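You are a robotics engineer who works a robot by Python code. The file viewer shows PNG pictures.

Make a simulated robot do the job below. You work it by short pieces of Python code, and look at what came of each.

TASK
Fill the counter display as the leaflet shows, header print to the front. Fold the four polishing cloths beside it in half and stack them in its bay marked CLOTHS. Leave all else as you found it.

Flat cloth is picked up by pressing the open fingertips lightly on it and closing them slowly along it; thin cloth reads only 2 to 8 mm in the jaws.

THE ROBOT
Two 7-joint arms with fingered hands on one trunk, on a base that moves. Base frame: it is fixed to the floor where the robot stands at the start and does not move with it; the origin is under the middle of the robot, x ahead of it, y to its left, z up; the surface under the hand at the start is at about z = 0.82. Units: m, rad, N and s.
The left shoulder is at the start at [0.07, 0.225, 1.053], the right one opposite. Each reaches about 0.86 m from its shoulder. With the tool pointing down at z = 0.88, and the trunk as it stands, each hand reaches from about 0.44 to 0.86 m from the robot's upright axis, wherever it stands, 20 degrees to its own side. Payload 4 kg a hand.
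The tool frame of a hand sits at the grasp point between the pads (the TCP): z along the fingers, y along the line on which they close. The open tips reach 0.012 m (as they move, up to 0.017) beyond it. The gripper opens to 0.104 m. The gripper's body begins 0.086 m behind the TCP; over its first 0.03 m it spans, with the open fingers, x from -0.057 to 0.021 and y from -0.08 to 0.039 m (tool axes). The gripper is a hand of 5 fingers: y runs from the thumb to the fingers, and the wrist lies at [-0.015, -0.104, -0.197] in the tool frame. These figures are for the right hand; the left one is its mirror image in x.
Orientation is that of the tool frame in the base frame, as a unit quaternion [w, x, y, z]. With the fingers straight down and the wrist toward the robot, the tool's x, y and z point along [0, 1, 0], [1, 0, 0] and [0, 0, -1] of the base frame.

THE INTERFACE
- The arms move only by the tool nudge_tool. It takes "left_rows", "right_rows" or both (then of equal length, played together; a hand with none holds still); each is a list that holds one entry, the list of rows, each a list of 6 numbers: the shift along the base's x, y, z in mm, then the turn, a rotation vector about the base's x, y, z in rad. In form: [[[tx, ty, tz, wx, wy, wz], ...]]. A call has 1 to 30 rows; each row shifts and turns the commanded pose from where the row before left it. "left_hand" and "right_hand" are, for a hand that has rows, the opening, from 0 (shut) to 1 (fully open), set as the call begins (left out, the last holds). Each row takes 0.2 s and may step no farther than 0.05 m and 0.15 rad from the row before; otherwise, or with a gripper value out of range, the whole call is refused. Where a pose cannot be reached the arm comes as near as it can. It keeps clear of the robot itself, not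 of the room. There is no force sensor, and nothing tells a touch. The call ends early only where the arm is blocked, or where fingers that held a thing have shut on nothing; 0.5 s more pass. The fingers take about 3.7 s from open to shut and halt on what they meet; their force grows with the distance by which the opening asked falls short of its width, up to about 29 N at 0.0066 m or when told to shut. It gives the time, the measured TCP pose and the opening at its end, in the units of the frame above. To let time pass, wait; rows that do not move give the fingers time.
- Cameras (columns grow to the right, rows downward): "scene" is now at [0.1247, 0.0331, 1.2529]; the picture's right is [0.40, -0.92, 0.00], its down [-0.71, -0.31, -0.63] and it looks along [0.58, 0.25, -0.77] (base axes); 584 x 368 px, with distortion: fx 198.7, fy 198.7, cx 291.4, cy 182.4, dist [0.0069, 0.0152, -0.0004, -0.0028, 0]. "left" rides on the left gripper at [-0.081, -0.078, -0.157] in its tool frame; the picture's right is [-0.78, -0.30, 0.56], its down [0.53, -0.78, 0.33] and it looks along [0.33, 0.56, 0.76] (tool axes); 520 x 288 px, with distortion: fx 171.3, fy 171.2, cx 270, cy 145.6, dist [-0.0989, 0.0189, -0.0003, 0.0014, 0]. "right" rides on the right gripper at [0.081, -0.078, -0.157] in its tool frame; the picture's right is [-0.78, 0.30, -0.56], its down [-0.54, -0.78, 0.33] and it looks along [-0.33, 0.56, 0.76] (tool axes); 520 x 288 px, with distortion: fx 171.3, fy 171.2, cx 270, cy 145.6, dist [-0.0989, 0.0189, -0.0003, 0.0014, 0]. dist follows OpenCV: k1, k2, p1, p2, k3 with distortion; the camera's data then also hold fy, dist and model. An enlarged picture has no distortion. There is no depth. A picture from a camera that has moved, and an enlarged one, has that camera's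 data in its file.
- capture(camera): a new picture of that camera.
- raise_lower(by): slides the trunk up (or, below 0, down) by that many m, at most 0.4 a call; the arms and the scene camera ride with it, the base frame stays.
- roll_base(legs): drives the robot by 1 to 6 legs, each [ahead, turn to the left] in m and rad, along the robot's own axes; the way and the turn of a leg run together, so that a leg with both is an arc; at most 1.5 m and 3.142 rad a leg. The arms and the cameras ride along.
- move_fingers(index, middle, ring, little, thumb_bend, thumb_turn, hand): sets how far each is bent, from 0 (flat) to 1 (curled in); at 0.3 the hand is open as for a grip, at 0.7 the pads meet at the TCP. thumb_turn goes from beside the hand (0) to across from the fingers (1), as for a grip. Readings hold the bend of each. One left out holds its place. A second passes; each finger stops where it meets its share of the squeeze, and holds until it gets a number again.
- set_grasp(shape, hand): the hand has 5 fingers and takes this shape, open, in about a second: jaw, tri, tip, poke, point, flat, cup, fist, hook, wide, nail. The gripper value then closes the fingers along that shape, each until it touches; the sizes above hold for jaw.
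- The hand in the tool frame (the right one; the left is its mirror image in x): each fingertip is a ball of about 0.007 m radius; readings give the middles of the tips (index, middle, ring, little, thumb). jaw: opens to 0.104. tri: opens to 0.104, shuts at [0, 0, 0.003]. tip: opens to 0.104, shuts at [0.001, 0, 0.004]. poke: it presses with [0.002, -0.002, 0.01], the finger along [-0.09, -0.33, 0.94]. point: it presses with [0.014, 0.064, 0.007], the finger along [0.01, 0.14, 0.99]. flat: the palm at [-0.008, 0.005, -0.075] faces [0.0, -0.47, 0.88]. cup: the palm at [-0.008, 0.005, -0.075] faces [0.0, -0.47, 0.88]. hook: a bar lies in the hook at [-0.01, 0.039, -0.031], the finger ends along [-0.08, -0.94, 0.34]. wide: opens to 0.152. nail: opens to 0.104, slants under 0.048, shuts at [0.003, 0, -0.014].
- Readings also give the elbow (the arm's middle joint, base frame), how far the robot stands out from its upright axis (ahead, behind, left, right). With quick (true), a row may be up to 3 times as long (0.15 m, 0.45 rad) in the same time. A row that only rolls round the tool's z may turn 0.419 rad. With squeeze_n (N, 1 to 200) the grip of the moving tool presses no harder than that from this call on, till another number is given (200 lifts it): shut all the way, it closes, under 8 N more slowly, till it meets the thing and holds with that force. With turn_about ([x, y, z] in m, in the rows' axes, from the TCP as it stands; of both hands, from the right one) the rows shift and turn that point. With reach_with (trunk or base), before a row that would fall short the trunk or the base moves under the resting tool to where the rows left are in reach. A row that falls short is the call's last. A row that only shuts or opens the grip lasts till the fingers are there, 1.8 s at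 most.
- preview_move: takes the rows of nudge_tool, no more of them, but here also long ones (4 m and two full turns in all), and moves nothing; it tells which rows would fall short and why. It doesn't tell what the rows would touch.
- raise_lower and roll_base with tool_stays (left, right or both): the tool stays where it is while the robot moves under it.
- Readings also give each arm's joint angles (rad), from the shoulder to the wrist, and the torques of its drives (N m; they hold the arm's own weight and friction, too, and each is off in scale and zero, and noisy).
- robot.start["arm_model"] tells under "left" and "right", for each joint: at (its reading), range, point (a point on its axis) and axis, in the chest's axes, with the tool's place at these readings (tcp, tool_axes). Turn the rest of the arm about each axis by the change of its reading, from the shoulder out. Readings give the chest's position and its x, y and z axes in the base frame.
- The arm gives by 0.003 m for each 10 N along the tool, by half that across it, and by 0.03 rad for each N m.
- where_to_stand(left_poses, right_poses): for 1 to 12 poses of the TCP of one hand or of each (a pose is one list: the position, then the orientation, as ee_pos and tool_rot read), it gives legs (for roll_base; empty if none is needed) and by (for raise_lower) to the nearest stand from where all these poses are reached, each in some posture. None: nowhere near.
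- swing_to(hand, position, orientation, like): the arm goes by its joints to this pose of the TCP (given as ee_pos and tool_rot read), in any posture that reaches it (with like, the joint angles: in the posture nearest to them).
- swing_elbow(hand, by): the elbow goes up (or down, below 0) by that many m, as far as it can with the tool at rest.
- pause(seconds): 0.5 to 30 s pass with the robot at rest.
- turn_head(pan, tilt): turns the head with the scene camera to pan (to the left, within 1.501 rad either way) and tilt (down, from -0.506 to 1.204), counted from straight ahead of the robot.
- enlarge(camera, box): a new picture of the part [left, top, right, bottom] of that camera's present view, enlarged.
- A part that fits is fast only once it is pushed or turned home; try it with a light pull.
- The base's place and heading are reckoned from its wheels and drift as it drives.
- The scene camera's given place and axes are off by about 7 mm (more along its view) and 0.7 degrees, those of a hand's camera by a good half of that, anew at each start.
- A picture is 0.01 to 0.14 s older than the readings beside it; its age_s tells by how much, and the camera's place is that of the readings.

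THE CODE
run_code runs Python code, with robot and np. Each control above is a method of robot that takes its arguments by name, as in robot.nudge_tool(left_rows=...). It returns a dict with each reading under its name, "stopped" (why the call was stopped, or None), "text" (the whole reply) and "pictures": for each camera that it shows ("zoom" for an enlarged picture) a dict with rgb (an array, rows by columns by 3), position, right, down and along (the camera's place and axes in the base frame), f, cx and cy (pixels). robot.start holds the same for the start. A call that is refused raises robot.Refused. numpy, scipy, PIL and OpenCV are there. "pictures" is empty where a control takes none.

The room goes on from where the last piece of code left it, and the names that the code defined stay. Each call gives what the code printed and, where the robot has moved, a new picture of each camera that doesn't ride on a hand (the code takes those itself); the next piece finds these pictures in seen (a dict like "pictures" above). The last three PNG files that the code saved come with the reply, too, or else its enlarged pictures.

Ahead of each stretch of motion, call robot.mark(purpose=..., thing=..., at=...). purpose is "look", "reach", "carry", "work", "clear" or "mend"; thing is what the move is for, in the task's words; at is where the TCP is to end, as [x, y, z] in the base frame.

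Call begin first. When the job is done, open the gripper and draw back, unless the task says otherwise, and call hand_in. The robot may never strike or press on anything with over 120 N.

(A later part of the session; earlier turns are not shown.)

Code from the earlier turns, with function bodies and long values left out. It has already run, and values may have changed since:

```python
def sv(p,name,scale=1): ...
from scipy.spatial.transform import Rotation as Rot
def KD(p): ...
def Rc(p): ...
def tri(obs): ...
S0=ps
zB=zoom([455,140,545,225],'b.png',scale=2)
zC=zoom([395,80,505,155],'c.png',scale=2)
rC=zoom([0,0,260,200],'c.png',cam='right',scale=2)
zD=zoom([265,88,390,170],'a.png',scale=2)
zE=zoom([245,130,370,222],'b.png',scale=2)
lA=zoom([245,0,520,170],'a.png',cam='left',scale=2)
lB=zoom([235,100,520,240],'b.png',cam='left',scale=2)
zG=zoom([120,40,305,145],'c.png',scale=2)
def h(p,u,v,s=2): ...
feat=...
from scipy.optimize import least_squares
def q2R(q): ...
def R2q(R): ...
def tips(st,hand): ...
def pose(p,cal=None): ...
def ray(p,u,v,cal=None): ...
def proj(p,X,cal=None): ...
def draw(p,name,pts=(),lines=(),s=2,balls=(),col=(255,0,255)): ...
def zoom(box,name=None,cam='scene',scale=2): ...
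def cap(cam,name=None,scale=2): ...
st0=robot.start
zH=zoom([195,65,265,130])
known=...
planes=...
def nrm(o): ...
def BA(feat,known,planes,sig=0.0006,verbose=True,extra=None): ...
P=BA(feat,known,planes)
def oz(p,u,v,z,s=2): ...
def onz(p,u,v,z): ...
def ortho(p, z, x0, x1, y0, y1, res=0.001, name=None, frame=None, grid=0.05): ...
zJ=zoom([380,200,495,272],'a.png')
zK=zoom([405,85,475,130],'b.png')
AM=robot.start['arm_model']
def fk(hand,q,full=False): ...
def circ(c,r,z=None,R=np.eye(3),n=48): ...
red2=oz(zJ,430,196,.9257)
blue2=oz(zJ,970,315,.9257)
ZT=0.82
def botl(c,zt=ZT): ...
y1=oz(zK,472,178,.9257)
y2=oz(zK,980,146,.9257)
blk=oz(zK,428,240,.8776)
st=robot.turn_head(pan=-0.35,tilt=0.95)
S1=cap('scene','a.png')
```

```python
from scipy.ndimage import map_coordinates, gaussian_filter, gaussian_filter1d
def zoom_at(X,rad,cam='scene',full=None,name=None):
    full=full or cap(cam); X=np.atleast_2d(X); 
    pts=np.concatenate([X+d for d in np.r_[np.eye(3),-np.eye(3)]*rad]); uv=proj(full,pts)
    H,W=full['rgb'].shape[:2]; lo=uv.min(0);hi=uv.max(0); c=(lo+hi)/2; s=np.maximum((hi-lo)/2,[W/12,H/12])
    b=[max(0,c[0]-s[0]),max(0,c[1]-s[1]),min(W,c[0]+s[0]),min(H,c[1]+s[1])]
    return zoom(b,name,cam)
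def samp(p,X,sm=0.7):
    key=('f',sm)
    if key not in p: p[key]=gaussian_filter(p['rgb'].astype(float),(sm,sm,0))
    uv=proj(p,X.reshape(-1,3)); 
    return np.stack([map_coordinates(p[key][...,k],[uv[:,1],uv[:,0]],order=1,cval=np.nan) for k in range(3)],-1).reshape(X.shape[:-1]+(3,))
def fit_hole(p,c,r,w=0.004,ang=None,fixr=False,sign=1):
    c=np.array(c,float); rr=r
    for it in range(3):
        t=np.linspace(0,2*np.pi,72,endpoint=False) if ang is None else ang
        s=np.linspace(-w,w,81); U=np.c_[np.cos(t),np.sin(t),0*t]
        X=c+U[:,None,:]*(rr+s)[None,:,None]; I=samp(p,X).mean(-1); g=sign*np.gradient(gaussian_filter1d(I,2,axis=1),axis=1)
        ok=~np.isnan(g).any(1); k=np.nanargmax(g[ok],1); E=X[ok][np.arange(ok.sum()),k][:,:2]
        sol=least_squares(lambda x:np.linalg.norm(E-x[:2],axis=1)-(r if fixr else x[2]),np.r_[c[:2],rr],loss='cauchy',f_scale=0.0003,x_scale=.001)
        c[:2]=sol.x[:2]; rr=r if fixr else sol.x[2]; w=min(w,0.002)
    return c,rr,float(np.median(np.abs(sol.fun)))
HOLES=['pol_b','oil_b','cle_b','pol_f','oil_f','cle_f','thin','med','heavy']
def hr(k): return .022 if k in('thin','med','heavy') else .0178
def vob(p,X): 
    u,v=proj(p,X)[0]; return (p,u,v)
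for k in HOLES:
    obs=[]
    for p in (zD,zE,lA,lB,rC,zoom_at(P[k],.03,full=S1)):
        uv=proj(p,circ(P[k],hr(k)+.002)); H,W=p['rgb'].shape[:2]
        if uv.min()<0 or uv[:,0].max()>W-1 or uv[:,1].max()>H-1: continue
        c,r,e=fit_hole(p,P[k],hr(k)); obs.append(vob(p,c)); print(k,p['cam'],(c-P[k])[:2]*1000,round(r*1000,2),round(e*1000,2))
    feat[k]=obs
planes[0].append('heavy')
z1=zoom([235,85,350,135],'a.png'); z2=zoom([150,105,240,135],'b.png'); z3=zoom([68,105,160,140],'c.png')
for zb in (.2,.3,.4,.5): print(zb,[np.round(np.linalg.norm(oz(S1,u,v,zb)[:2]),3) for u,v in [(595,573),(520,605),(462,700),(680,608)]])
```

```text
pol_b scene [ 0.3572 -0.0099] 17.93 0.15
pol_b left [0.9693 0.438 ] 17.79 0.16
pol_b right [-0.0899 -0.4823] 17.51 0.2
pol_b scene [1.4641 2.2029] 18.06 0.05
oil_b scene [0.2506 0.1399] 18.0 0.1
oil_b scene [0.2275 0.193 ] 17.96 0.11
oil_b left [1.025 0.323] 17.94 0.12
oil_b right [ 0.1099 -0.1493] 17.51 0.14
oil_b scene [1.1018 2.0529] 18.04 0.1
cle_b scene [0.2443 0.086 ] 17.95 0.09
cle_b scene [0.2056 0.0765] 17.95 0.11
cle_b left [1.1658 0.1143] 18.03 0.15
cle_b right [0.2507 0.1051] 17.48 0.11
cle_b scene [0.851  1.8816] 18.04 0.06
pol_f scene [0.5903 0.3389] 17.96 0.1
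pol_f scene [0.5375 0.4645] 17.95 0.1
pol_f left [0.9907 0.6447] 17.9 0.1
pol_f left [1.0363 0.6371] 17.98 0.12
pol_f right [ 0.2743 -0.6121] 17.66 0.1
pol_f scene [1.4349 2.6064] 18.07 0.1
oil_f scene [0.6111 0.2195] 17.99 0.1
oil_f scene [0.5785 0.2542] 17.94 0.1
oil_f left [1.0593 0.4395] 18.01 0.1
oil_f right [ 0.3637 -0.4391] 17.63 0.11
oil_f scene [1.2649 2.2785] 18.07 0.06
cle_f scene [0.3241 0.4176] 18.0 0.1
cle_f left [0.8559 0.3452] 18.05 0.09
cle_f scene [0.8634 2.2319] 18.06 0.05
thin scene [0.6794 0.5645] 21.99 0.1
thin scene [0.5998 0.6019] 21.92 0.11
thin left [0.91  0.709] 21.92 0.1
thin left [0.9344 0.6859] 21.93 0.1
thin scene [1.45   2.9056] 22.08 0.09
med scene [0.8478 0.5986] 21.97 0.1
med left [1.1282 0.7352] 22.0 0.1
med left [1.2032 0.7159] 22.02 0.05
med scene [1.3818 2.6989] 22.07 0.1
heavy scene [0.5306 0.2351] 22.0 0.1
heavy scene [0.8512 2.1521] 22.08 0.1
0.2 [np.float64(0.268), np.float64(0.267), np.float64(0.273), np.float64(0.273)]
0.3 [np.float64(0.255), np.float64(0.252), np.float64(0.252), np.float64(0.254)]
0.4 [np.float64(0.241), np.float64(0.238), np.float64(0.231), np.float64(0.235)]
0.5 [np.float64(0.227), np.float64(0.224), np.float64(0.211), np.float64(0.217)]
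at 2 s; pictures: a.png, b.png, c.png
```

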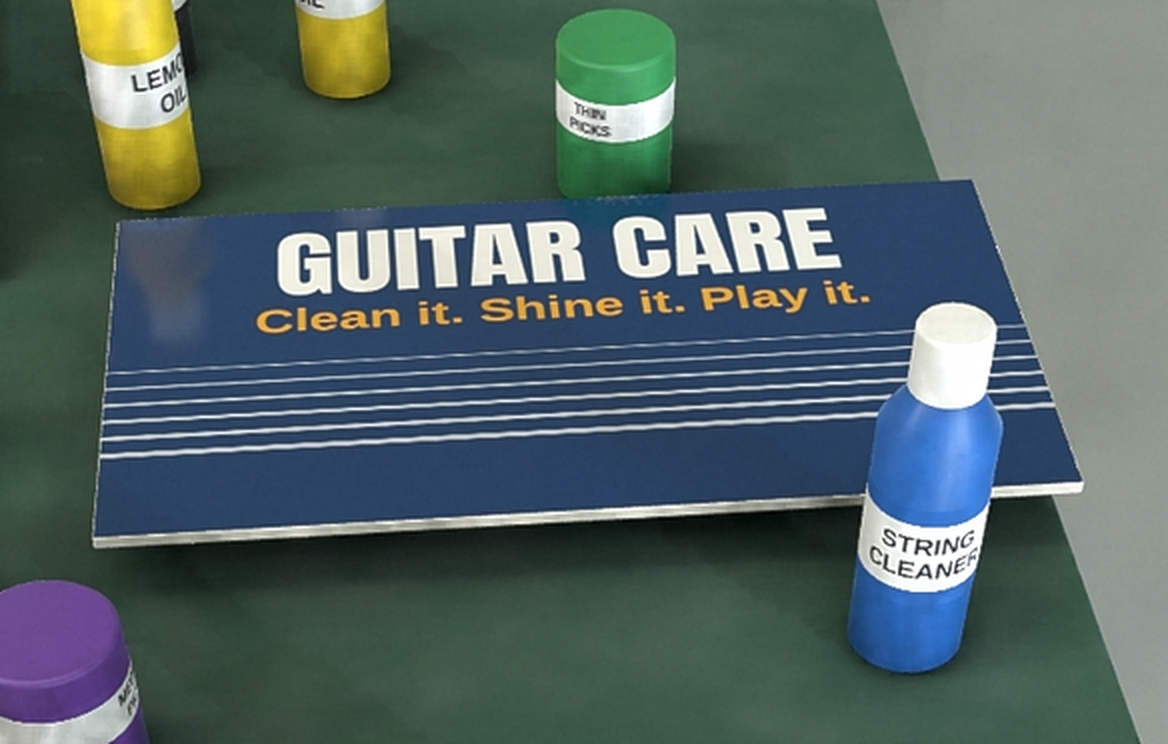

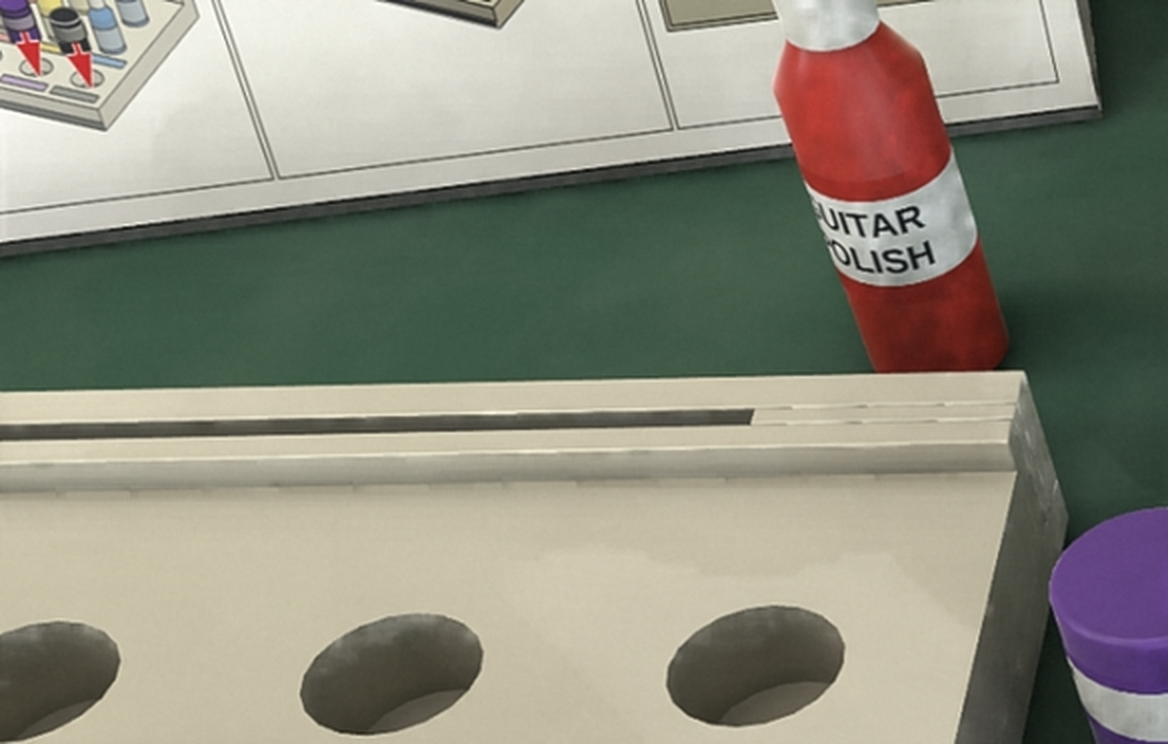

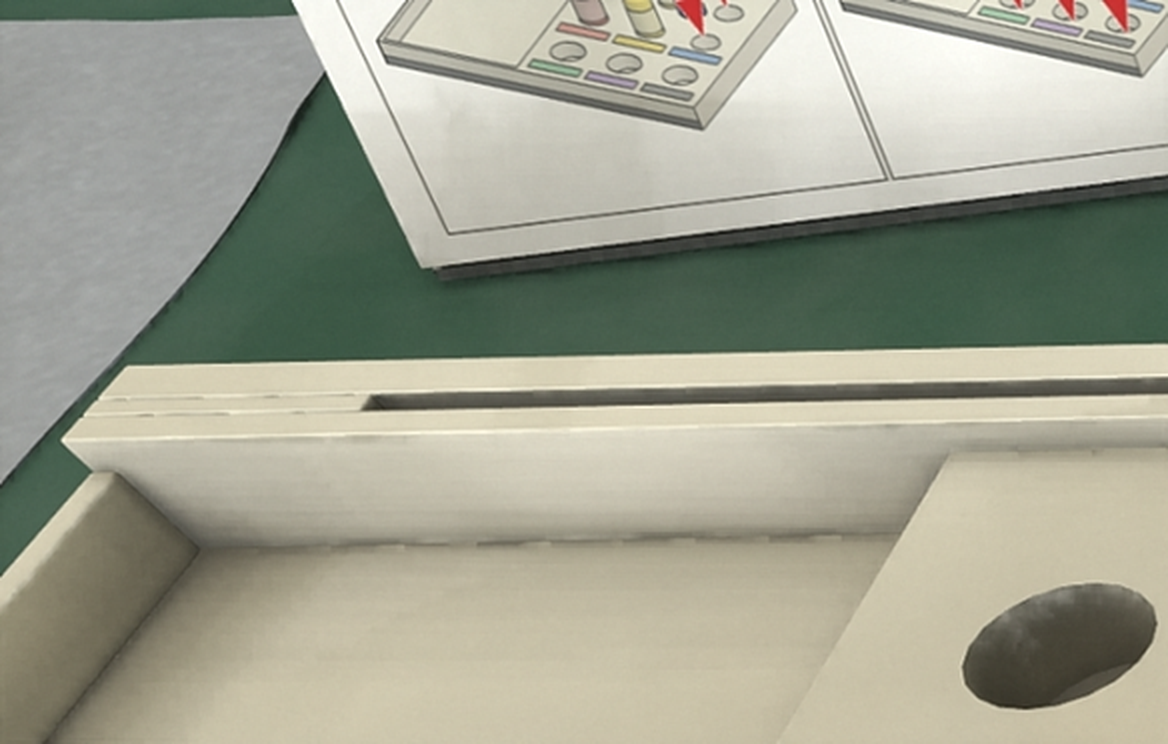

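```python
feat['hdrFL'].append(h(z1,93,538)); feat['hdrBL'].append(h(z1,117,222)); feat['hdrFR'].append(h(z1,1083,482))
feat['slotL'].append(h(z3,367,403)); feat['slotR'].append(h(z2,752.5,416)); feat['backR'].append(h(z2,1023,371))
feat['deckBL'].append(h(z3,949,454)); feat['leafBR'].append(h(z2,1100,106)); feat['leafBL'].append(h(z3,420,268))
feat['bluecap'].append(h(z1,956,323))
feat['hdrBR']=[h(z1,973,180),h(zB,833,240)]; planes[2].append('hdrBR')
P=BA(feat,known,planes,sig=0.0004)
print()
zr=P['slotL'][2]
for n,(p,u,v) in dict(sLb=(z3,373,396),sLf=(z3,361,410),sRb=(z2,754,408),sRf=(z2,751,424),railLf=(z3,62,441),railLb=(z3,128,367),railRf=(z2,1008,441)).items(): print(n,oz(p,u,v,zr))
print('hdr bottom edge',[ (z,oz(z1,1083,492,z)) for z in (.8386,.8396,.8376)])
```

```text
cost 90.01463683432348 347
scene [-0.0089  0.0046  0.0122 -0.0014  0.0069  0.0119] +- [0.0005 0.0006 0.0006 0.0009 0.0008 0.0006]
left [ 0.0024 -0.001   0.0035 -0.0016 -0.002  -0.0029] +- [0.0007 0.0006 0.0017 0.002  0.0019 0.0016]
right [0.0015 0.0012 0.0105 0.0016 0.0032 0.0053] +- [0.0008 0.0012 0.0013 0.0019 0.002  0.0012]
pol_b [0.6371 0.1899 0.8552] [0.0019 0.0007 0.0016] [0.0001, 0.0004, 0.0004, 0.0001]
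oil_b [0.6128 0.1191 0.8553] [0.0018 0.0005 0.0016] [0.0, 0.0001, 0.0004, 0.0003, 0.0002]
cle_b [0.5885 0.0484 0.8553] [0.0018 0.0004 0.0016] [0.0, 0.0001, 0.0005, 0.0003, 0.0002]
pol_f [0.5665 0.2142 0.8552] [0.0017 0.0007 0.0016] [0.0001, 0.0002, 0.0002, 0.0002, 0.0005, 0.0001]
oil_f [0.5421 0.1435 0.8552] [0.0016 0.0005 0.0016] [0.0001, 0.0001, 0.0003, 0.0003, 0.0001]
cle_f [0.5179 0.0728 0.8552] [0.0016 0.0004 0.0016] [0.0002, 0.0002, 0.0001]
thin [0.4863 0.242  0.8552] [0.0014 0.0008 0.0016] [0.0001, 0.0001, 0.0001, 0.0, 0.0002]
med [0.462  0.1712 0.8552] [0.0014 0.0006 0.0016] [0.0001, 0.0, 0.0001, 0.0001]
slotL [0.7574 0.3231 0.8631] [0.0024 0.0011 0.0016] [0.0003, 0.0005, 0.0001, 0.0005]
slotR [0.6596 0.038  0.8628] [0.002  0.0005 0.0016] [0.0002, 0.0004, 0.0006, 0.0005]
backR [ 0.6536 -0.0215  0.863 ] [0.002  0.0005 0.0016] [0.0001, 0.0003, 0.0003]
hdrFL [ 0.6333 -0.0585  0.8449] [0.002  0.0005 0.0017] [0.0004, 0.0004, 0.0003]
hdrBL [ 0.7946 -0.1041  0.845 ] [0.0026 0.0007 0.0017] [0.0005, 0.0003, 0.0001]
hdrFR [ 0.5523 -0.3461  0.8448] [0.0017 0.0014 0.0017] [0.0001, 0.0002, 0.0003]
leafBR [ 0.8114 -0.0619  0.8263] [0.0027 0.0007 0.0019] [0.0003, 0.0002, 0.0002]
leafBL [0.8713 0.3529 0.8264] [0.0032 0.0013 0.0019] [0.0004, 0.0001, 0.0003]
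redcap [ 0.7242 -0.003   0.9273] [0.0023 0.0005 0.0015] [0.0, 0.0]
bluecap [ 0.531  -0.2778  0.9272] [0.0016 0.0012 0.0014] [0.0004, 0.0, 0.0004]
purple [ 0.5613 -0.0321  0.879 ] [0.0017 0.0005 0.0016] [0.0003, 0.0003]
polishTL [0.5521 0.2536 0.8552] [0.0016 0.0008 0.0016] [0.0001, 0.0001]
polishTR [0.5309 0.1919 0.8553] [0.0016 0.0007 0.0016] [0.0004, 0.0008, 0.001]
polishBR [0.515  0.197  0.8552] [0.0015 0.0007 0.0016] [0.0005, 0.0004, 0.0002]
thinBL [0.4482 0.2899 0.8552] [0.0013 0.0009 0.0016] [0.0003, 0.0003]
medBR [0.4025 0.1568 0.8552] [0.0012 0.0006 0.0016] [0.0, 0.0]
deckBL [0.7069 0.2128 0.855 ] [0.0022 0.0008 0.0016] [0.0005, 0.0007, 0.0003, 0.0007]
heavy [0.4376 0.1005 0.8552] [0.0013 0.0005 0.0016] [0.0, 0.0]
hdrBR [ 0.7139 -0.3922  0.8449] [0.0024 0.0016 0.0017] [0.0002, 0.0002]
known 0.0004; known 0.0008; known 0.0006; known 0.0013; known 0.0007; known 0.001; known 0.002; known 0.0006; known 0.0007; known 0.0012; known 0.0; 
sLb [0.7593 0.3228 0.8631]
sLf [0.7551 0.3244 0.8631]
sRb [0.6616 0.0367 0.8631]
sRf [0.6562 0.0381 0.8631]
railLf [0.7661 0.3812 0.8631]
railLb [0.7888 0.3733 0.8631]
railRf [ 0.6303 -0.0137  0.8631]
hdr bottom edge [(0.8386, array([ 0.5545, -0.3485,  0.8386])), (0.8396, array([ 0.5534, -0.3476,  0.8396])), (0.8376, array([ 0.5555, -0.3493,  0.8376]))]
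at 2 s; pictures: none, as the robot has not moved
```

```python
ZT=0.822
def rotv(ax,a): ax=np.array(ax,float); return Rot.from_rotvec(ax/np.linalg.norm(ax)*a).as_matrix()
RD=np.array([[0,1,0],[1,0,0],[0,0,-1.]]).T
def Rt(yaw,tilt=0,roll=0): return rotv([0,0,1],np.radians(yaw))@rotv([0,1,0],-np.radians(tilt))@rotv([1,0,0],np.radians(roll))@RD
def on_tool_x(p,u,v,st,hand,x,s=2):
    o,d=ray(*h(p,u,v,s)); R=q2R(st[hand+'_tool_rot']); o=(o-st[hand+'_ee_pos'])@R; d=d@R; return o+d*(x-o[0])/d[0]
for n,(u,v,x) in dict(PIP=(722,219,-.017),DIP=(757,311,-.016),MCP=(635,30,-.019),thIP=(446,521,-.011),thMCP=(405,335,0)).items(): print(n,on_tool_x(zH,u,v,st0,'left',x))
print(oz(S1,637,548,0.0), oz(S1,690,455,.79))
LIM={k:np.array(AM[k]['range']) for k in AM}
def ik(hand,T,R,q0,chest=(0,0,1.0532),head=0,it=60,lam=1e-3,margin=0.03):
    Rb=rotv([0,0,1],head); T=Rb.T@(np.array(T)-chest); R=Rb.T@R; q=np.array(q0,float)
    lo=LIM[hand][:,0]+margin;hi=LIM[hand][:,1]-margin
    for i in range(it):
        t,r,pts,axs=fk(hand,q,True); e=np.r_[T-t,0.3*Rot.from_matrix(R@r.T).as_rotvec()]
        if np.linalg.norm(e)<2e-4: break
        J=np.r_[np.cross(axs,t-pts).T,0.3*axs.T]
        dq=J.T@np.linalg.solve(J@J.T+lam*np.eye(6),e); 
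        sat=((q<=lo+1e-6)&(dq<0))|((q>=hi-1e-6)&(dq>0))
        if sat.any(): J[:,sat]=0; dq=J.T@np.linalg.solve(J@J.T+lam*np.eye(6),e)
        dq*=min(1,0.4/np.abs(dq).max()); q=np.clip(q+dq,lo,hi)
    return q,np.linalg.norm(e),pts@Rb.T+chest
aH=(P['hdrFL']-P['hdrFR'])+(P['hdrBL']-P['hdrBR']); aH[2]=0; aH/=np.linalg.norm(aH); dH=np.cross(aH,[0,0,1]); print(aH,dH)
aD=P['slotL']-P['slotR']; aD[2]=0; aD/=np.linalg.norm(aD); dD=np.cross(aD,[0,0,1]); print(aD,dD, np.degrees(np.arctan2(dD[1],dD[0])))
Z=np.array([0,0,1.])
def pose7(T,R): return [float(v) for v in T]+R2q(R)
Rpick=np.c_[dH,-Z,aH]; Tpick=P['hdrFR']+dH*0.135+aH*0.018
Rins=np.c_[Z,dD,aD]; Tins=P['slotR']+aD*0.018+Z*(0.135-0.03)
print(robot.where_to_stand(right_poses=[pose7(Tpick,Rpick),pose7(Tpick-aH*.04,Rpick),pose7(Tins,Rins)]))
ps_=[pose7(Tpick-aH*.04,Rpick),pose7(Tins,Rins),pose7([.927,-.144,.865],Rt(0,15)),pose7([.90,-.217,.885],Rt(0,15)),pose7([.373,-.102,.885],Rt(45,10)),pose7([.384,-.185,.885],Rt(45,10)),pose7([.4376,.1,.875],Rt(45,15)),pose7([.486,.242,.875],Rt(45,15)),pose7([.637,.19,.895],Rt(10,15))]
print(robot.where_to_stand(right_poses=ps_))
```

```text
PIP [-0.017   0.0437 -0.0379]
DIP [-0.016   0.0514 -0.0143]
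MCP [-0.019   0.0251 -0.082 ]
thIP [-0.011  -0.0535 -0.0202]
thMCP [ 0.     -0.0381 -0.0479]
[ 0.2949 -0.2462  0.    ] [ 0.2587 -0.2032  0.79  ]
[0.2704 0.9628 0.    ] [ 0.9628 -0.2704  0.    ]
[0.3245 0.9459 0.    ] [ 0.9459 -0.3245  0.    ] -18.937556415742343
{'stopped': None, 'text': 'legs: [[0.075, 0.0], [0.0, 0.262]]\nby: -0.1', 'legs': [[0.075, 0.0], [0.0, 0.262]], 'by': -0.1, 'pictures': {}}
{'stopped': None, 'text': 'legs: [[0.075, 0.0], [0.0, 0.524]]\nby: -0.3', 'legs': [[0.075, 0.0], [0.0, 0.524]], 'by': -0.3, 'pictures': {}}
at 2 s; pictures: scene
```

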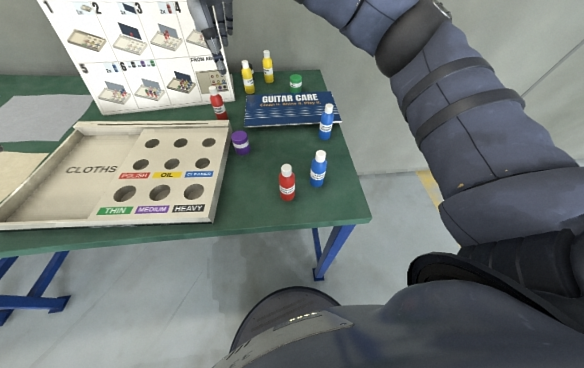

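```python
def swivel_solutions(hand,T,R,chest,head,n=36):
    # analytic-ish: seeds over many postures
    rng=np.random.default_rng(0); out=[]
    base=np.array(st0[hand+'_joint angles'])
    seeds=[base,np.array(st0['left_joint angles']),np.array(st0['right_joint angles'])]+[np.array([rng.uniform(0,2.2),rng.uniform(0,1.6),rng.uniform(-1.8,.8),rng.uniform(.5,2.2),rng.uniform(-.5,2.4),rng.uniform(-1.9,-.3),rng.uniform(-1.5,2)]) for _ in range(n)]
    for s in seeds:
        q,e,pts=ik(hand,T,R,s,chest,head,it=30)
        if e<1e-3: out.append((q,pts))
    return out
import time
tests={'pre':(Tpick-aH*.04,Rpick),'pick':(Tpick,Rpick),'ins':(Tins,Rins),'insup':(Tins+Z*.05,Rins),
'black':([.927,-.144,.865],Rt(0,20)),'yel2':([.90,-.217,.885],Rt(0,20)),'red2':([.373,-.102,.885],Rt(45,10)),'blue2':([.384,-.185,.885],Rt(45,10)),
'heavy':([.4376,.1,.875],Rt(45,20)),'thin':([.486,.242,.875],Rt(45,20)),'polb':([.637,.19,.895],Rt(10,15))}
t0=time.time()
for chest,head in [((.08,0,1.053),0.),((.08,0,1.15),0.),((.08,0.0,1.15),.26)]:
    print(chest,head)
    for k,(T,R) in tests.items():
        s=swivel_solutions('right',T,R,np.array(chest),head,n=8)
        if not s: print('  ',k,'none'); continue
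        b=max(s,key=lambda a:a[1][3][2]); 
        print('  ',k,len(s),'elbow z',np.round([min(a[1][3][2] for a in s),b[1][3][2]],2),'q',np.round(b[0],2),'wrist',np.round(b[1][5],2))
print(time.time()-t0)
```

```text
(0.08, 0, 1.053) 0.0
   pre 10 elbow z [0.91 1.07] q [ 1.67  0.33  2.22  0.89 -1.49 -1.83  0.72] wrist [ 0.61 -0.59  0.95]
   pick 10 elbow z [0.9  1.08] q [ 1.69  0.22  2.19  1.   -1.44 -1.82  0.71] wrist [ 0.62 -0.55  0.95]
   ins 11 elbow z [0.75 1.06] q [ 1.6   0.56 -1.94  1.97 -0.4  -0.88 -2.71] wrist [ 0.5  -0.1   0.95]
   insup 11 elbow z [0.77 1.1 ] q [ 1.77  0.56 -1.96  2.01 -0.26 -0.86 -2.7 ] wrist [ 0.5 -0.1  1. ]
   black 11 elbow z [0.94 1.08] q [ 1.69  0.17 -2.17  0.69  1.32 -0.49  0.95] wrist [ 0.76 -0.16  1.01]
   yel2 11 elbow z [0.91 1.11] q [ 1.8   0.4  -2.19  0.97  1.21 -0.48  1.03] wrist [ 0.73 -0.23  1.03]
   red2 none
   blue2 none
   heavy 10 elbow z [0.75 1.08] q [ 1.66  0.29 -1.76  2.4   0.49 -1.27  1.58] wrist [ 0.33 -0.03  1.02]
   thin 10 elbow z [0.8 1.1] q [ 1.72 -0.1  -1.76  1.88  0.61 -1.11  1.56] wrist [0.38 0.11 1.02]
   polb 11 elbow z [0.88 1.17] q [ 1.98 -0.22 -1.98  1.45  1.06 -1.12  1.75] wrist [0.49 0.15 1.06]
(0.08, 0, 1.15) 0.0
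   pre 9 elbow z [0.99 1.08] q [ 1.37  0.37  2.15  0.65 -1.21 -1.79  0.75] wrist [ 0.61 -0.59  0.95]
   pick 10 elbow z [0.97 1.12] q [ 1.51  0.85 -2.42  0.79  0.15  1.21 -2.1 ] wrist [ 0.62 -0.55  0.95]
   ins 11 elbow z [0.83 1.09] q [ 1.4   0.5  -2.    1.82  2.47  0.91  0.58] wrist [ 0.5  -0.1   0.95]
   insup 11 elbow z [0.84 1.14] q [ 1.56  0.51 -2.04  1.91  2.6   0.93  0.57] wrist [ 0.5 -0.1  1. ]
   black 11 elbow z [1.02 1.11] q [ 1.5   0.09 -2.2   0.5   1.25 -0.37  1.02] wrist [ 0.76 -0.16  1.01]
   yel2 11 elbow z [0.97 1.15] q [ 1.62  0.37 -2.19  0.88  0.95 -0.39  1.26] wrist [ 0.73 -0.23  1.03]
   red2 none
   blue2 none
   heavy 10 elbow z [0.82 1.05] q [ 1.26  0.33 -1.81  2.31  0.14 -1.27  1.43] wrist [ 0.33 -0.03  1.02]
   thin 10 elbow z [0.86 1.08] q [ 1.36 -0.08 -1.8   1.8   0.31 -1.13  1.47] wrist [0.38 0.11 1.02]
   polb 11 elbow z [0.92 1.19] q [ 1.72 -0.23 -2.02  1.41  0.8  -1.16  1.83] wrist [0.49 0.15 1.06]
(0.08, 0.0, 1.15) 0.26
   pre 8 elbow z [1.01 1.1 ] q [ 0.9   1.36 -1.48  0.88  2.83 -1.29  1.13] wrist [ 0.61 -0.59  0.95]
   pick 9 elbow z [1.   1.14] q [ 1.64  1.29 -2.52  1.01  0.08  1.15 -2.15] wrist [ 0.62 -0.55  0.95]
   ins 11 elbow z [0.83 1.09] q [ 1.36  0.86 -2.    2.03  2.43  1.03  0.53] wrist [ 0.5  -0.1   0.95]
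   insup 11 elbow z [0.84 1.13] q [ 1.51  0.89 -2.02  2.12  2.57  1.02  0.47] wrist [ 0.5 -0.1  1. ]
   black 11 elbow z [0.94 1.16] q [ 1.65  0.6  -2.25  1.05  0.7  -0.5   1.59] wrist [ 0.76 -0.16  1.01]
   yel2 11 elbow z [0.92 1.17] q [ 1.7   0.85 -2.18  1.25  0.63 -0.51  1.49] wrist [ 0.73 -0.23  1.03]
   red2 none
   blue2 none
   heavy 10 elbow z [0.82 1.06] q [ 1.26  0.55 -1.88  2.48  0.04 -1.45  1.57] wrist [ 0.33 -0.03  1.02]
   thin 11 elbow z [0.84 1.09] q [ 1.42  0.16 -1.85  2.    0.27 -1.28  1.64] wrist [0.38 0.11 1.02]
   polb 11 elbow z [0.88 1.21] q [ 1.79  0.06 -2.11  1.67  0.79 -1.26  2.01] wrist [0.49 0.15 1.06]
1.3493232727050781
at 2 s; pictures: none, as the robot has not moved
```

```python
from scipy.spatial.transform import Slerp
from scipy.interpolate import CubicSpline, PchipInterpolator
def cur(hand,s=None):
    s=s or st; return np.array(s[hand+'_ee_pos']),q2R(s[hand+'_tool_rot'])
def dense(start,wps,blend=0.03,n=60):
    # polyline through waypoints (T,R), corners rounded
    Ts=[np.array(start[0],float)]+[np.array(w[0],float) for w in wps]; Rs=[start[1]]
    for w in wps: Rs.append(Rs[-1] if w[1] is None else w[1])
    Q=Rot.from_matrix(np.array(Rs)); sl=Slerp(np.arange(len(Ts)),Q)
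    u=np.linspace(0,len(Ts)-1,n*(len(Ts)-1)+1); T=np.stack([np.interp(u,np.arange(len(Ts)),np.array(Ts)[:,k]) for k in range(3)],1)
    for i in range(1,len(Ts)-1):
        l0=np.linalg.norm(Ts[i]-Ts[i-1]);l1=np.linalg.norm(Ts[i+1]-Ts[i])
        if min(l0,l1)<1e-5: continue
        b=min(blend,l0*.45,l1*.45); u0=i-b/l0;u1=i+b/l1; A=Ts[i]+(Ts[i-1]-Ts[i])*b/l0;B=Ts[i]+(Ts[i+1]-Ts[i])*b/l1
        m=(u>u0)&(u<u1); t=np.where(u[m]<i,.5*(u[m]-u0)/(i-u0),.5+.5*(u[m]-i)/(u1-i))[:,None]
        T[m]=(1-t)**2*A+2*t*(1-t)*Ts[i]+t*t*B
    return u,T,sl(u)
def plan(left=None,right=None,v=0.035,w=0.12,v0=0.012,v1=0.008,acc=0.010,blend=0.03,starts=None):
    H={k:x for k,x in (('left',left),('right',right)) if x}
    m=max(len(x) for x in H.values()); D={}
    for k,x in H.items(): D[k]=dense((starts or {}).get(k) or cur(k),x,blend,n=int(240*m/len(x)/m) if False else 2520//len(x))
    N=min(len(d[0]) for d in D.values()); ds=np.zeros(N-1)
    for k,(u,T,R) in D.items():
        ds=np.maximum(ds,np.maximum(np.linalg.norm(np.diff(T,axis=0),axis=1),(R[1:]*R[:-1].inv()).magnitude()*v/w)[:N-1])
    ds+=1e-9; s=np.r_[0,np.cumsum(ds)]; L=s[-1]; sm=(s[1:]+s[:-1])/2
    vel=np.minimum(v,np.minimum(np.sqrt(v0**2+2*acc*sm),np.sqrt(v1**2+2*acc*(L-sm))))
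    t=np.r_[0,np.cumsum(ds/vel)]; n=max(1,int(np.ceil(t[-1]))); idx=np.clip(np.round(np.interp(np.linspace(0,t[-1],n+1),t,np.arange(N))).astype(int),0,N-1); idx[-1]=N-1
    out={}
    for k,(u,T,R) in D.items():
        out[k]=dict(rows=np.c_[np.diff(T[idx],axis=0)*1000,(R[idx[1:]]*R[idx[:-1]].inv()).as_rotvec()],T=T[idx],R=R[idx].as_matrix())
    return out
def rep(s=None,hands=('right',)):
    s=s or st
    for k in hands: print(k,'tcp',np.array(s[k+'_ee_pos']),'w',s[k+'_grip_width'],'elbow',s[k+'_elbow'],'q',s[k+'_joint angles'])
    print('t',s['time_s'],'stopped',s['stopped'],'chest',s['chest position'],'base',s['robot x, y, heading'])
def run(pl,lh=None,rh=None,**kw):
    global st
    n=len(next(iter(pl.values()))['rows']); 
    for i in range(0,n,30):
        a={k+'_rows':[np.round(x['rows'][i:i+30],5).tolist()] for k,x in pl.items()}
        if i==0:
            if lh is not None: a['left_hand']=float(lh)
            if rh is not None: a['right_hand']=float(rh)
        st=robot.nudge_tool(**a,**kw)
        if st['stopped']: print('STOPPED',st['stopped']); break
    for k,x in pl.items():
        T,R=cur(k); print(k,'rows',n,'err mm',np.round((T-x['T'][-1])*1000,1),'deg',np.round(np.degrees(Rot.from_matrix(R@x['R'][-1].T).as_rotvec()),2))
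    return st
def prev(pl):
    r=robot.preview_move(**{k+'_rows':[np.round(x['rows'][:30],5).tolist()] for k,x in pl.items()}); print(r['text']); return r
def mark(p,t,at): robot.mark(purpose=p,thing=t,at=[float(a) for a in at])
mark('reach','header',Tpick)
st=robot.roll_base(legs=[[0.08,0.0]]); rep(hands=('left','right'))
S2=cap('scene')
for k in HOLES:
    c,r,e=fit_hole(zoom_at(P[k],.03,full=S2),P[k],hr(k),w=.008); print(k,(c-P[k])*1000,r,e)
```

```text
left tcp [0.57   0.3605 0.9759] w 0.1037 elbow [0.266, 0.528, 0.989] q [0.916, 1.189, -0.353, 2.047, 1.216, -1.686, 0.576]
right tcp [ 0.6925 -0.039   1.0457] w 0.1037 elbow [0.466, -0.307, 1.111] q [1.728, 0.304, -1.19, 1.449, 1.079, -1.716, 1.019]
t 2.9 stopped None chest [0.0829, 0.0001, 1.0532] base [0.0798, 0.0037, 0.002]
pol_b [ 0.9397 -0.777   0.    ] 0.017948466996367412 5.335135976398085e-05
oil_b [ 0.7639 -0.6466  0.    ] 0.017939279925305494 5.5633136984376344e-05
cle_b [ 0.8686 -0.5727  0.    ] 0.01794287246694511 4.965337875312628e-05
pol_f [ 1.0303 -0.6643  0.    ] 0.017954175604956216 5.306669545597671e-05
oil_f [ 1.048  -0.5804  0.    ] 0.017949124675402012 5.311621078290217e-05
cle_f [ 0.8635 -0.4689  0.    ] 0.017956880598710562 5.165244790540646e-05
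thin [ 1.084  -0.6934  0.    ] 0.02190094044792233 8.538833368139723e-05
med [ 1.0809 -0.4844  0.    ] 0.021902505509022466 5.31992661244058e-05
heavy [ 1.1377 -0.4647  0.    ] 0.0219036578681593 5.2855577143007954e-05
at 3 s; pictures: scene, 054_zoom.png, 055_zoom.png, 056_zoom.png
```

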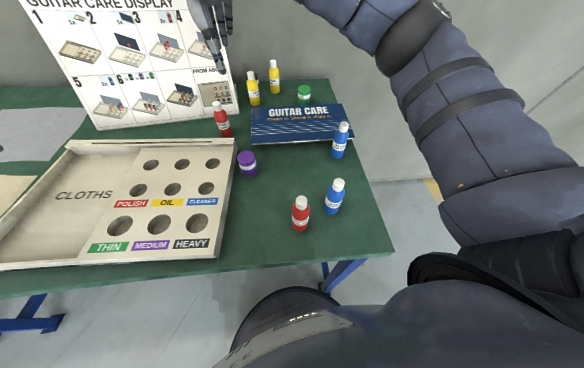

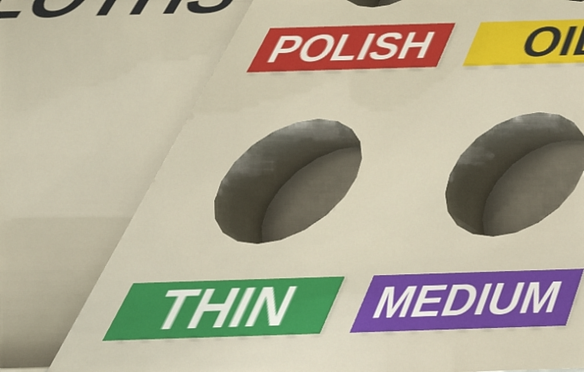

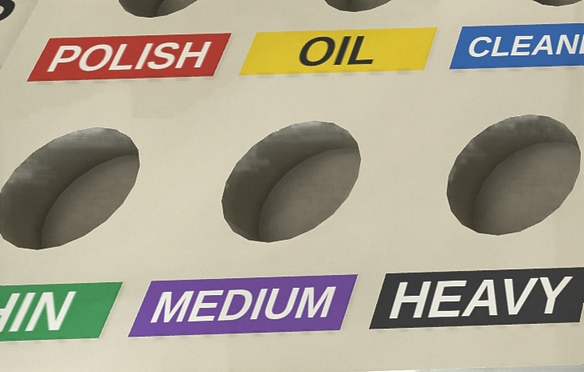

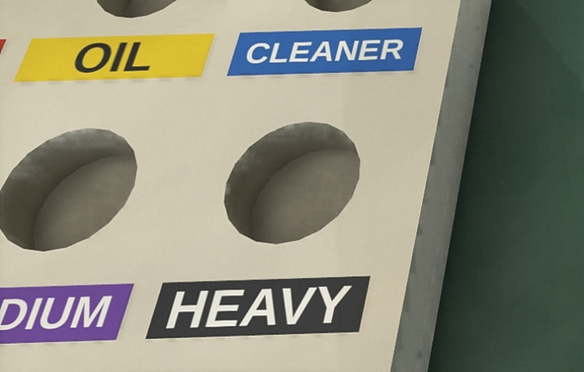

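```python
def shift_world(dx,dy,dth=0.,about=(0.5,0.15)):
    global known
    Rz=rotv([0,0,1],dth) if dth else np.eye(3); c=np.r_[about,0]; f=lambda X:Rz@(np.array(X,float)-c)+c+[dx,dy,0]
    ps={id(o[0]):o[0] for v in feat.values() for o in v}; ps.update({id(o[0]):o[0] for o,X,s in known})
    for p in ps.values():
        p['position']=f(p['position'])
        for k in('right','down','along'): p[k]=Rz@np.array(p[k])
    known=[(o,f(X),s) for o,X,s in known]
    for k in P: P[k]=f(P[k])
shift_world(0.001,-0.0006)
def add_holes(cam,keys=HOLES,w=.004,thr=0.0003):
    full=cap(cam); H,W=full['rgb'].shape[:2]; out={}
    for k in keys:
        o,R=pose(full)
        if (P[k]-o)@R[:,2]<0.05: continue
        uv=proj(full,circ(P[k],hr(k)+.002))
        if uv.min()<0 or uv[:,0].max()>W-1 or uv[:,1].max()>H-1: continue
        p=zoom_at(P[k],.028,cam,full); c,r,e=fit_hole(p,P[k],hr(k),w=w)
        ok=e<thr and abs(r-hr(k))<0.0008
        print(cam,k,np.round((c-P[k])[:2]*1000,1),round(r*1000,2),round(e*1000,2),ok)
        if ok: out[k]=vob(p,c)
    return out
for cam in('scene','left','right'):
    for k,o in add_holes(cam).items(): feat[k].append(o)
Tpick=P['hdrFR']+dH*0.145+aH*0.018-Z*0.002
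Tpre=Tpick-aH*0.05
T0,R0=cur('right')
Rmid=Slerp([0,1],Rot.from_matrix([R0,Rpick]))(0.75).as_matrix()
pl=plan(right=[(Tpre+Z*0.14+aH*0.03,Rmid),(Tpre+Z*0.012,Rpick)],blend=.08)
print(len(pl['right']['rows']))
r=prev(pl); print(r.keys())
q=np.array(st['right_joint angles'])
for T,R in zip(pl['right']['T'],pl['right']['R']):
    q,e,pts=ik('right',T,R,q,np.array(st['chest position'])); print(np.round(T,3),np.round(q,2),round(e,4),np.round(pts[3],2))
sv(cap('left'),'a.png',2); sv(cap('right'),'b.png',2)
```

```text
scene pol_b [ 0.  -0.1] 17.93 0.06 True
scene oil_b [-0.2 -0.1] 17.94 0.06 True
scene cle_b [-0.2 -0. ] 17.95 0.06 True
scene pol_f [ 0.1 -0.1] 17.94 0.05 True
scene oil_f [-0.1  0. ] 17.95 0.05 True
scene cle_f [-0.2  0.1] 17.95 0.05 True
scene thin [ 0.2 -0.1] 21.9 0.06 True
scene med [0.  0.1] 21.92 0.06 True
scene heavy [0.1 0.2] 21.91 0.05 True
left pol_b [0.  0.3] 17.99 0.05 True
left oil_b [0.1 0.2] 18.0 0.05 True
left pol_f [-0.   0.2] 17.98 0.05 True
left oil_f [0.  0.2] 18.0 0.05 True
left thin [-0.1  0.1] 21.93 0.09 True
right pol_b [ 0.1 -0.8] 17.86 0.05 True
right oil_b [ 0.1 -0.5] 17.86 0.05 True
right cle_b [ 0.  -0.2] 17.86 0.05 True
21
every row is in reach
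right fingertips at the last pose, as now bent (base frame): [[0.689, -0.416, 0.798], [0.673, -0.41, 0.797], [0.655, -0.41, 0.797], [0.636, -0.424, 0.799], [0.683, -0.415, 0.915]]
dict_keys(['stopped', 'text', 'every row is in reach', 'right fingertips at the last pose, as now bent (base frame)', 'pictures'])
[ 0.692 -0.039  1.046] [ 1.73  0.31 -1.19  1.45  1.08 -1.72  1.02] 0.0 [ 0.47 -0.31  1.11]
[ 0.692 -0.051  1.044] [ 1.71  0.33 -1.17  1.45  1.1  -1.72  1.04] 0.0 [ 0.47 -0.32  1.11]
[ 0.692 -0.069  1.04 ] [ 1.69  0.38 -1.14  1.46  1.13 -1.73  1.08] 0.0 [ 0.46 -0.33  1.1 ]
[ 0.692 -0.093  1.036] [ 1.66  0.44 -1.11  1.46  1.17 -1.74  1.11] 0.0 [ 0.46 -0.35  1.09]
[ 0.692 -0.117  1.032] [ 1.63  0.5  -1.07  1.45  1.22 -1.75  1.15] 0.0 [ 0.45 -0.37  1.08]
[ 0.692 -0.142  1.027] [ 1.6   0.55 -1.03  1.44  1.27 -1.75  1.19] 0.0 [ 0.44 -0.38  1.07]
[ 0.692 -0.166  1.023] [ 1.57  0.61 -1.    1.42  1.31 -1.76  1.22] 0.0 [ 0.43 -0.4   1.06]
[ 0.692 -0.19   1.018] [ 1.54  0.66 -0.97  1.39  1.36 -1.76  1.24] 0.0 [ 0.42 -0.41  1.06]
[ 0.692 -0.215  1.014] [ 1.52  0.7  -0.93  1.35  1.41 -1.76  1.27] 0.0 [ 0.42 -0.43  1.05]
[ 0.692 -0.239  1.01 ] [ 1.49  0.74 -0.9   1.31  1.46 -1.76  1.29] 0.0 [ 0.41 -0.44  1.04]
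[ 0.692 -0.263  1.005] [ 1.46  0.78 -0.88  1.26  1.5  -1.77  1.31] 0.0 [ 0.4  -0.45  1.04]
[ 0.692 -0.287  1.001] [ 1.44  0.82 -0.85  1.2   1.55 -1.77  1.33] 0.0001 [ 0.39 -0.46  1.04]
[ 0.692 -0.311  0.997] [ 1.42  0.84 -0.83  1.13  1.59 -1.78  1.34] 0.0001 [ 0.38 -0.46  1.03]
[ 0.692 -0.336  0.992] [ 1.4   0.87 -0.81  1.06  1.63 -1.79  1.36] 0.0001 [ 0.38 -0.47  1.03]
[ 0.692 -0.357  0.985] [ 1.38  0.89 -0.79  0.99  1.67 -1.8   1.38] 0.0001 [ 0.37 -0.47  1.03]
[ 0.692 -0.374  0.973] [ 1.34  0.9  -0.77  0.93  1.71 -1.8   1.4 ] 0.0 [ 0.37 -0.48  1.02]
[ 0.691 -0.389  0.956] [ 1.29  0.92 -0.75  0.88  1.76 -1.78  1.44] 0.0 [ 0.36 -0.48  1.01]
[ 0.689 -0.399  0.933] [ 1.22  0.94 -0.73  0.86  1.81 -1.75  1.47] 0.0001 [ 0.35 -0.48  1.  ]
[ 0.688 -0.405  0.907] [ 1.14  0.95 -0.71  0.85  1.87 -1.71  1.52] 0.0001 [ 0.34 -0.49  0.98]
[ 0.686 -0.411  0.882] [ 1.06  0.96 -0.69  0.83  1.92 -1.67  1.55] 0.0001 [ 0.33 -0.49  0.97]
[ 0.685 -0.414  0.865] [ 1.01  0.96 -0.67  0.81  1.96 -1.65  1.57] 0.0 [ 0.33 -0.49  0.96]
[ 0.684 -0.417  0.855] [ 0.98  0.96 -0.66  0.8   1.98 -1.64  1.58] 0.0 [ 0.33 -0.49  0.96]
at 3 s; pictures: scene, a.png, b.png
```

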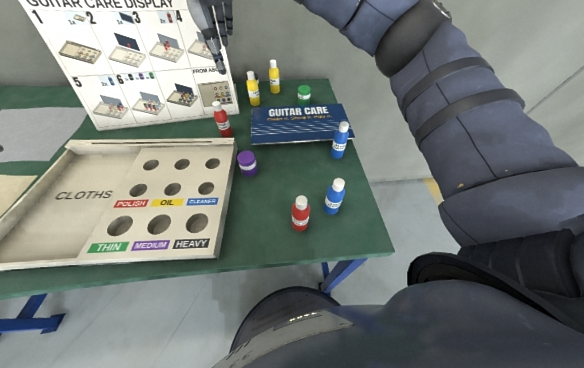

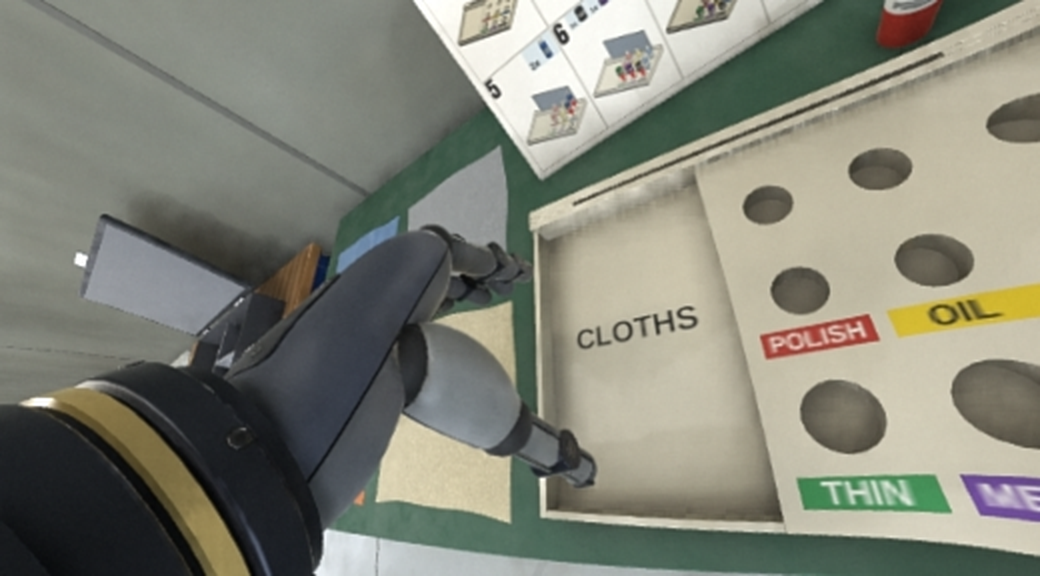

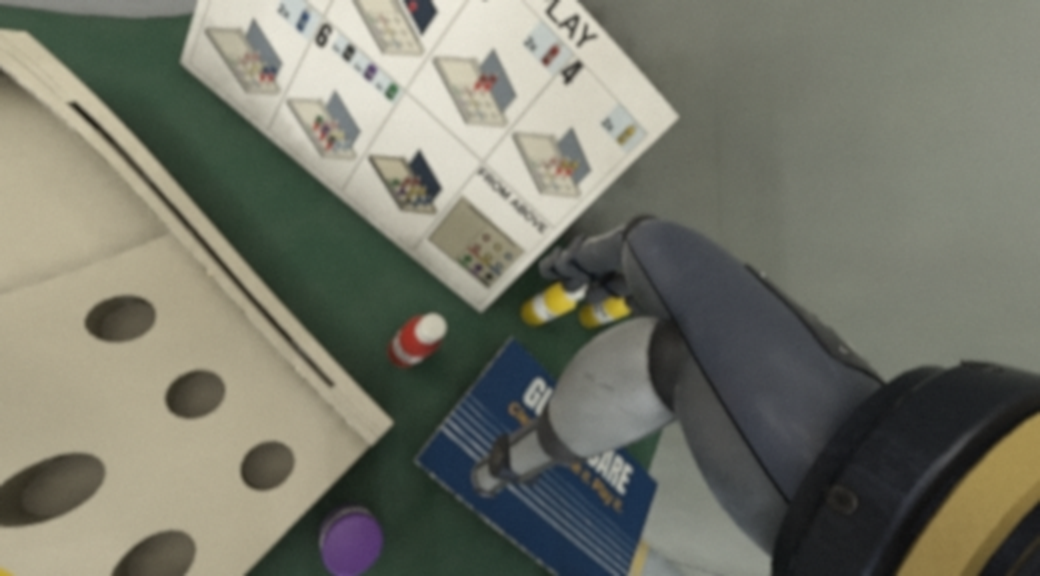

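```python
Rpick=rotv(dH,np.radians(-5))@np.c_[dH,-Z,aH]; print(Rpick[:,2])
Tpick=P['hdrFR']+dH*0.143+aH*0.017; Tpick[2]=0.8485
Tpre=Tpick-aH*0.048
Rmid=Slerp([0,1],Rot.from_matrix([R0,Rpick]))(0.75).as_matrix()
pl=plan(right=[(Tpre+Z*0.15,Rmid),(Tpre,Rpick)],blend=.08)
mark('reach','header',Tpick)
run(pl,rh=0.175); rep(); print(st['right_fingertips'],st['right_bend']); print(tips(st,'right'))
S=cap('scene'); za=zoom_at(Tpre,.07,full=S); draw(za,'a.png',balls=[(t,.007) for t in tips(st,'right')])
Rr=cap('right','b.png'); zb=zoom_at(Tpick,.05,'right',Rr); draw(zb,'c.png',balls=[(t,.007) for t in tips(st,'right')],lines=[[P['hdrFR'],P['hdrBR'],P['hdrBL']]])
```

```text
[ 0.2693  0.9591 -0.0872]
right rows 21 err mm [-2.6 -0.3  1.4] deg [-0.01 -0.12 -0.02]
right tcp [ 0.68   -0.4155  0.8499] w 0.0175 elbow [0.32, -0.493, 0.959] q [0.99, 0.981, -0.7, 0.871, 1.934, -1.611, 1.625]
t 7.6 stopped None chest [0.0809, -0.0, 1.0528] base [0.0797, 0.0037, 0.002]
[[0.0063, 0.0161, 0.0042], [-0.0104, 0.0166, 0.0042], [-0.0267, 0.0166, -0.0004], [-0.0427, 0.0187, -0.0116], [-0.0002, -0.0172, 0.0028]] [0.63, 0.63, 0.63, 0.62, 0.63, 1.0]
[[ 0.6869 -0.4145  0.8335]
 [ 0.6708 -0.4101  0.833 ]
 [ 0.6538 -0.4101  0.8333]
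 [ 0.6354 -0.4166  0.8322]
 [ 0.6809 -0.4113  0.8668]]
at 8 s; pictures: scene, a.png, b.png, c.png
```

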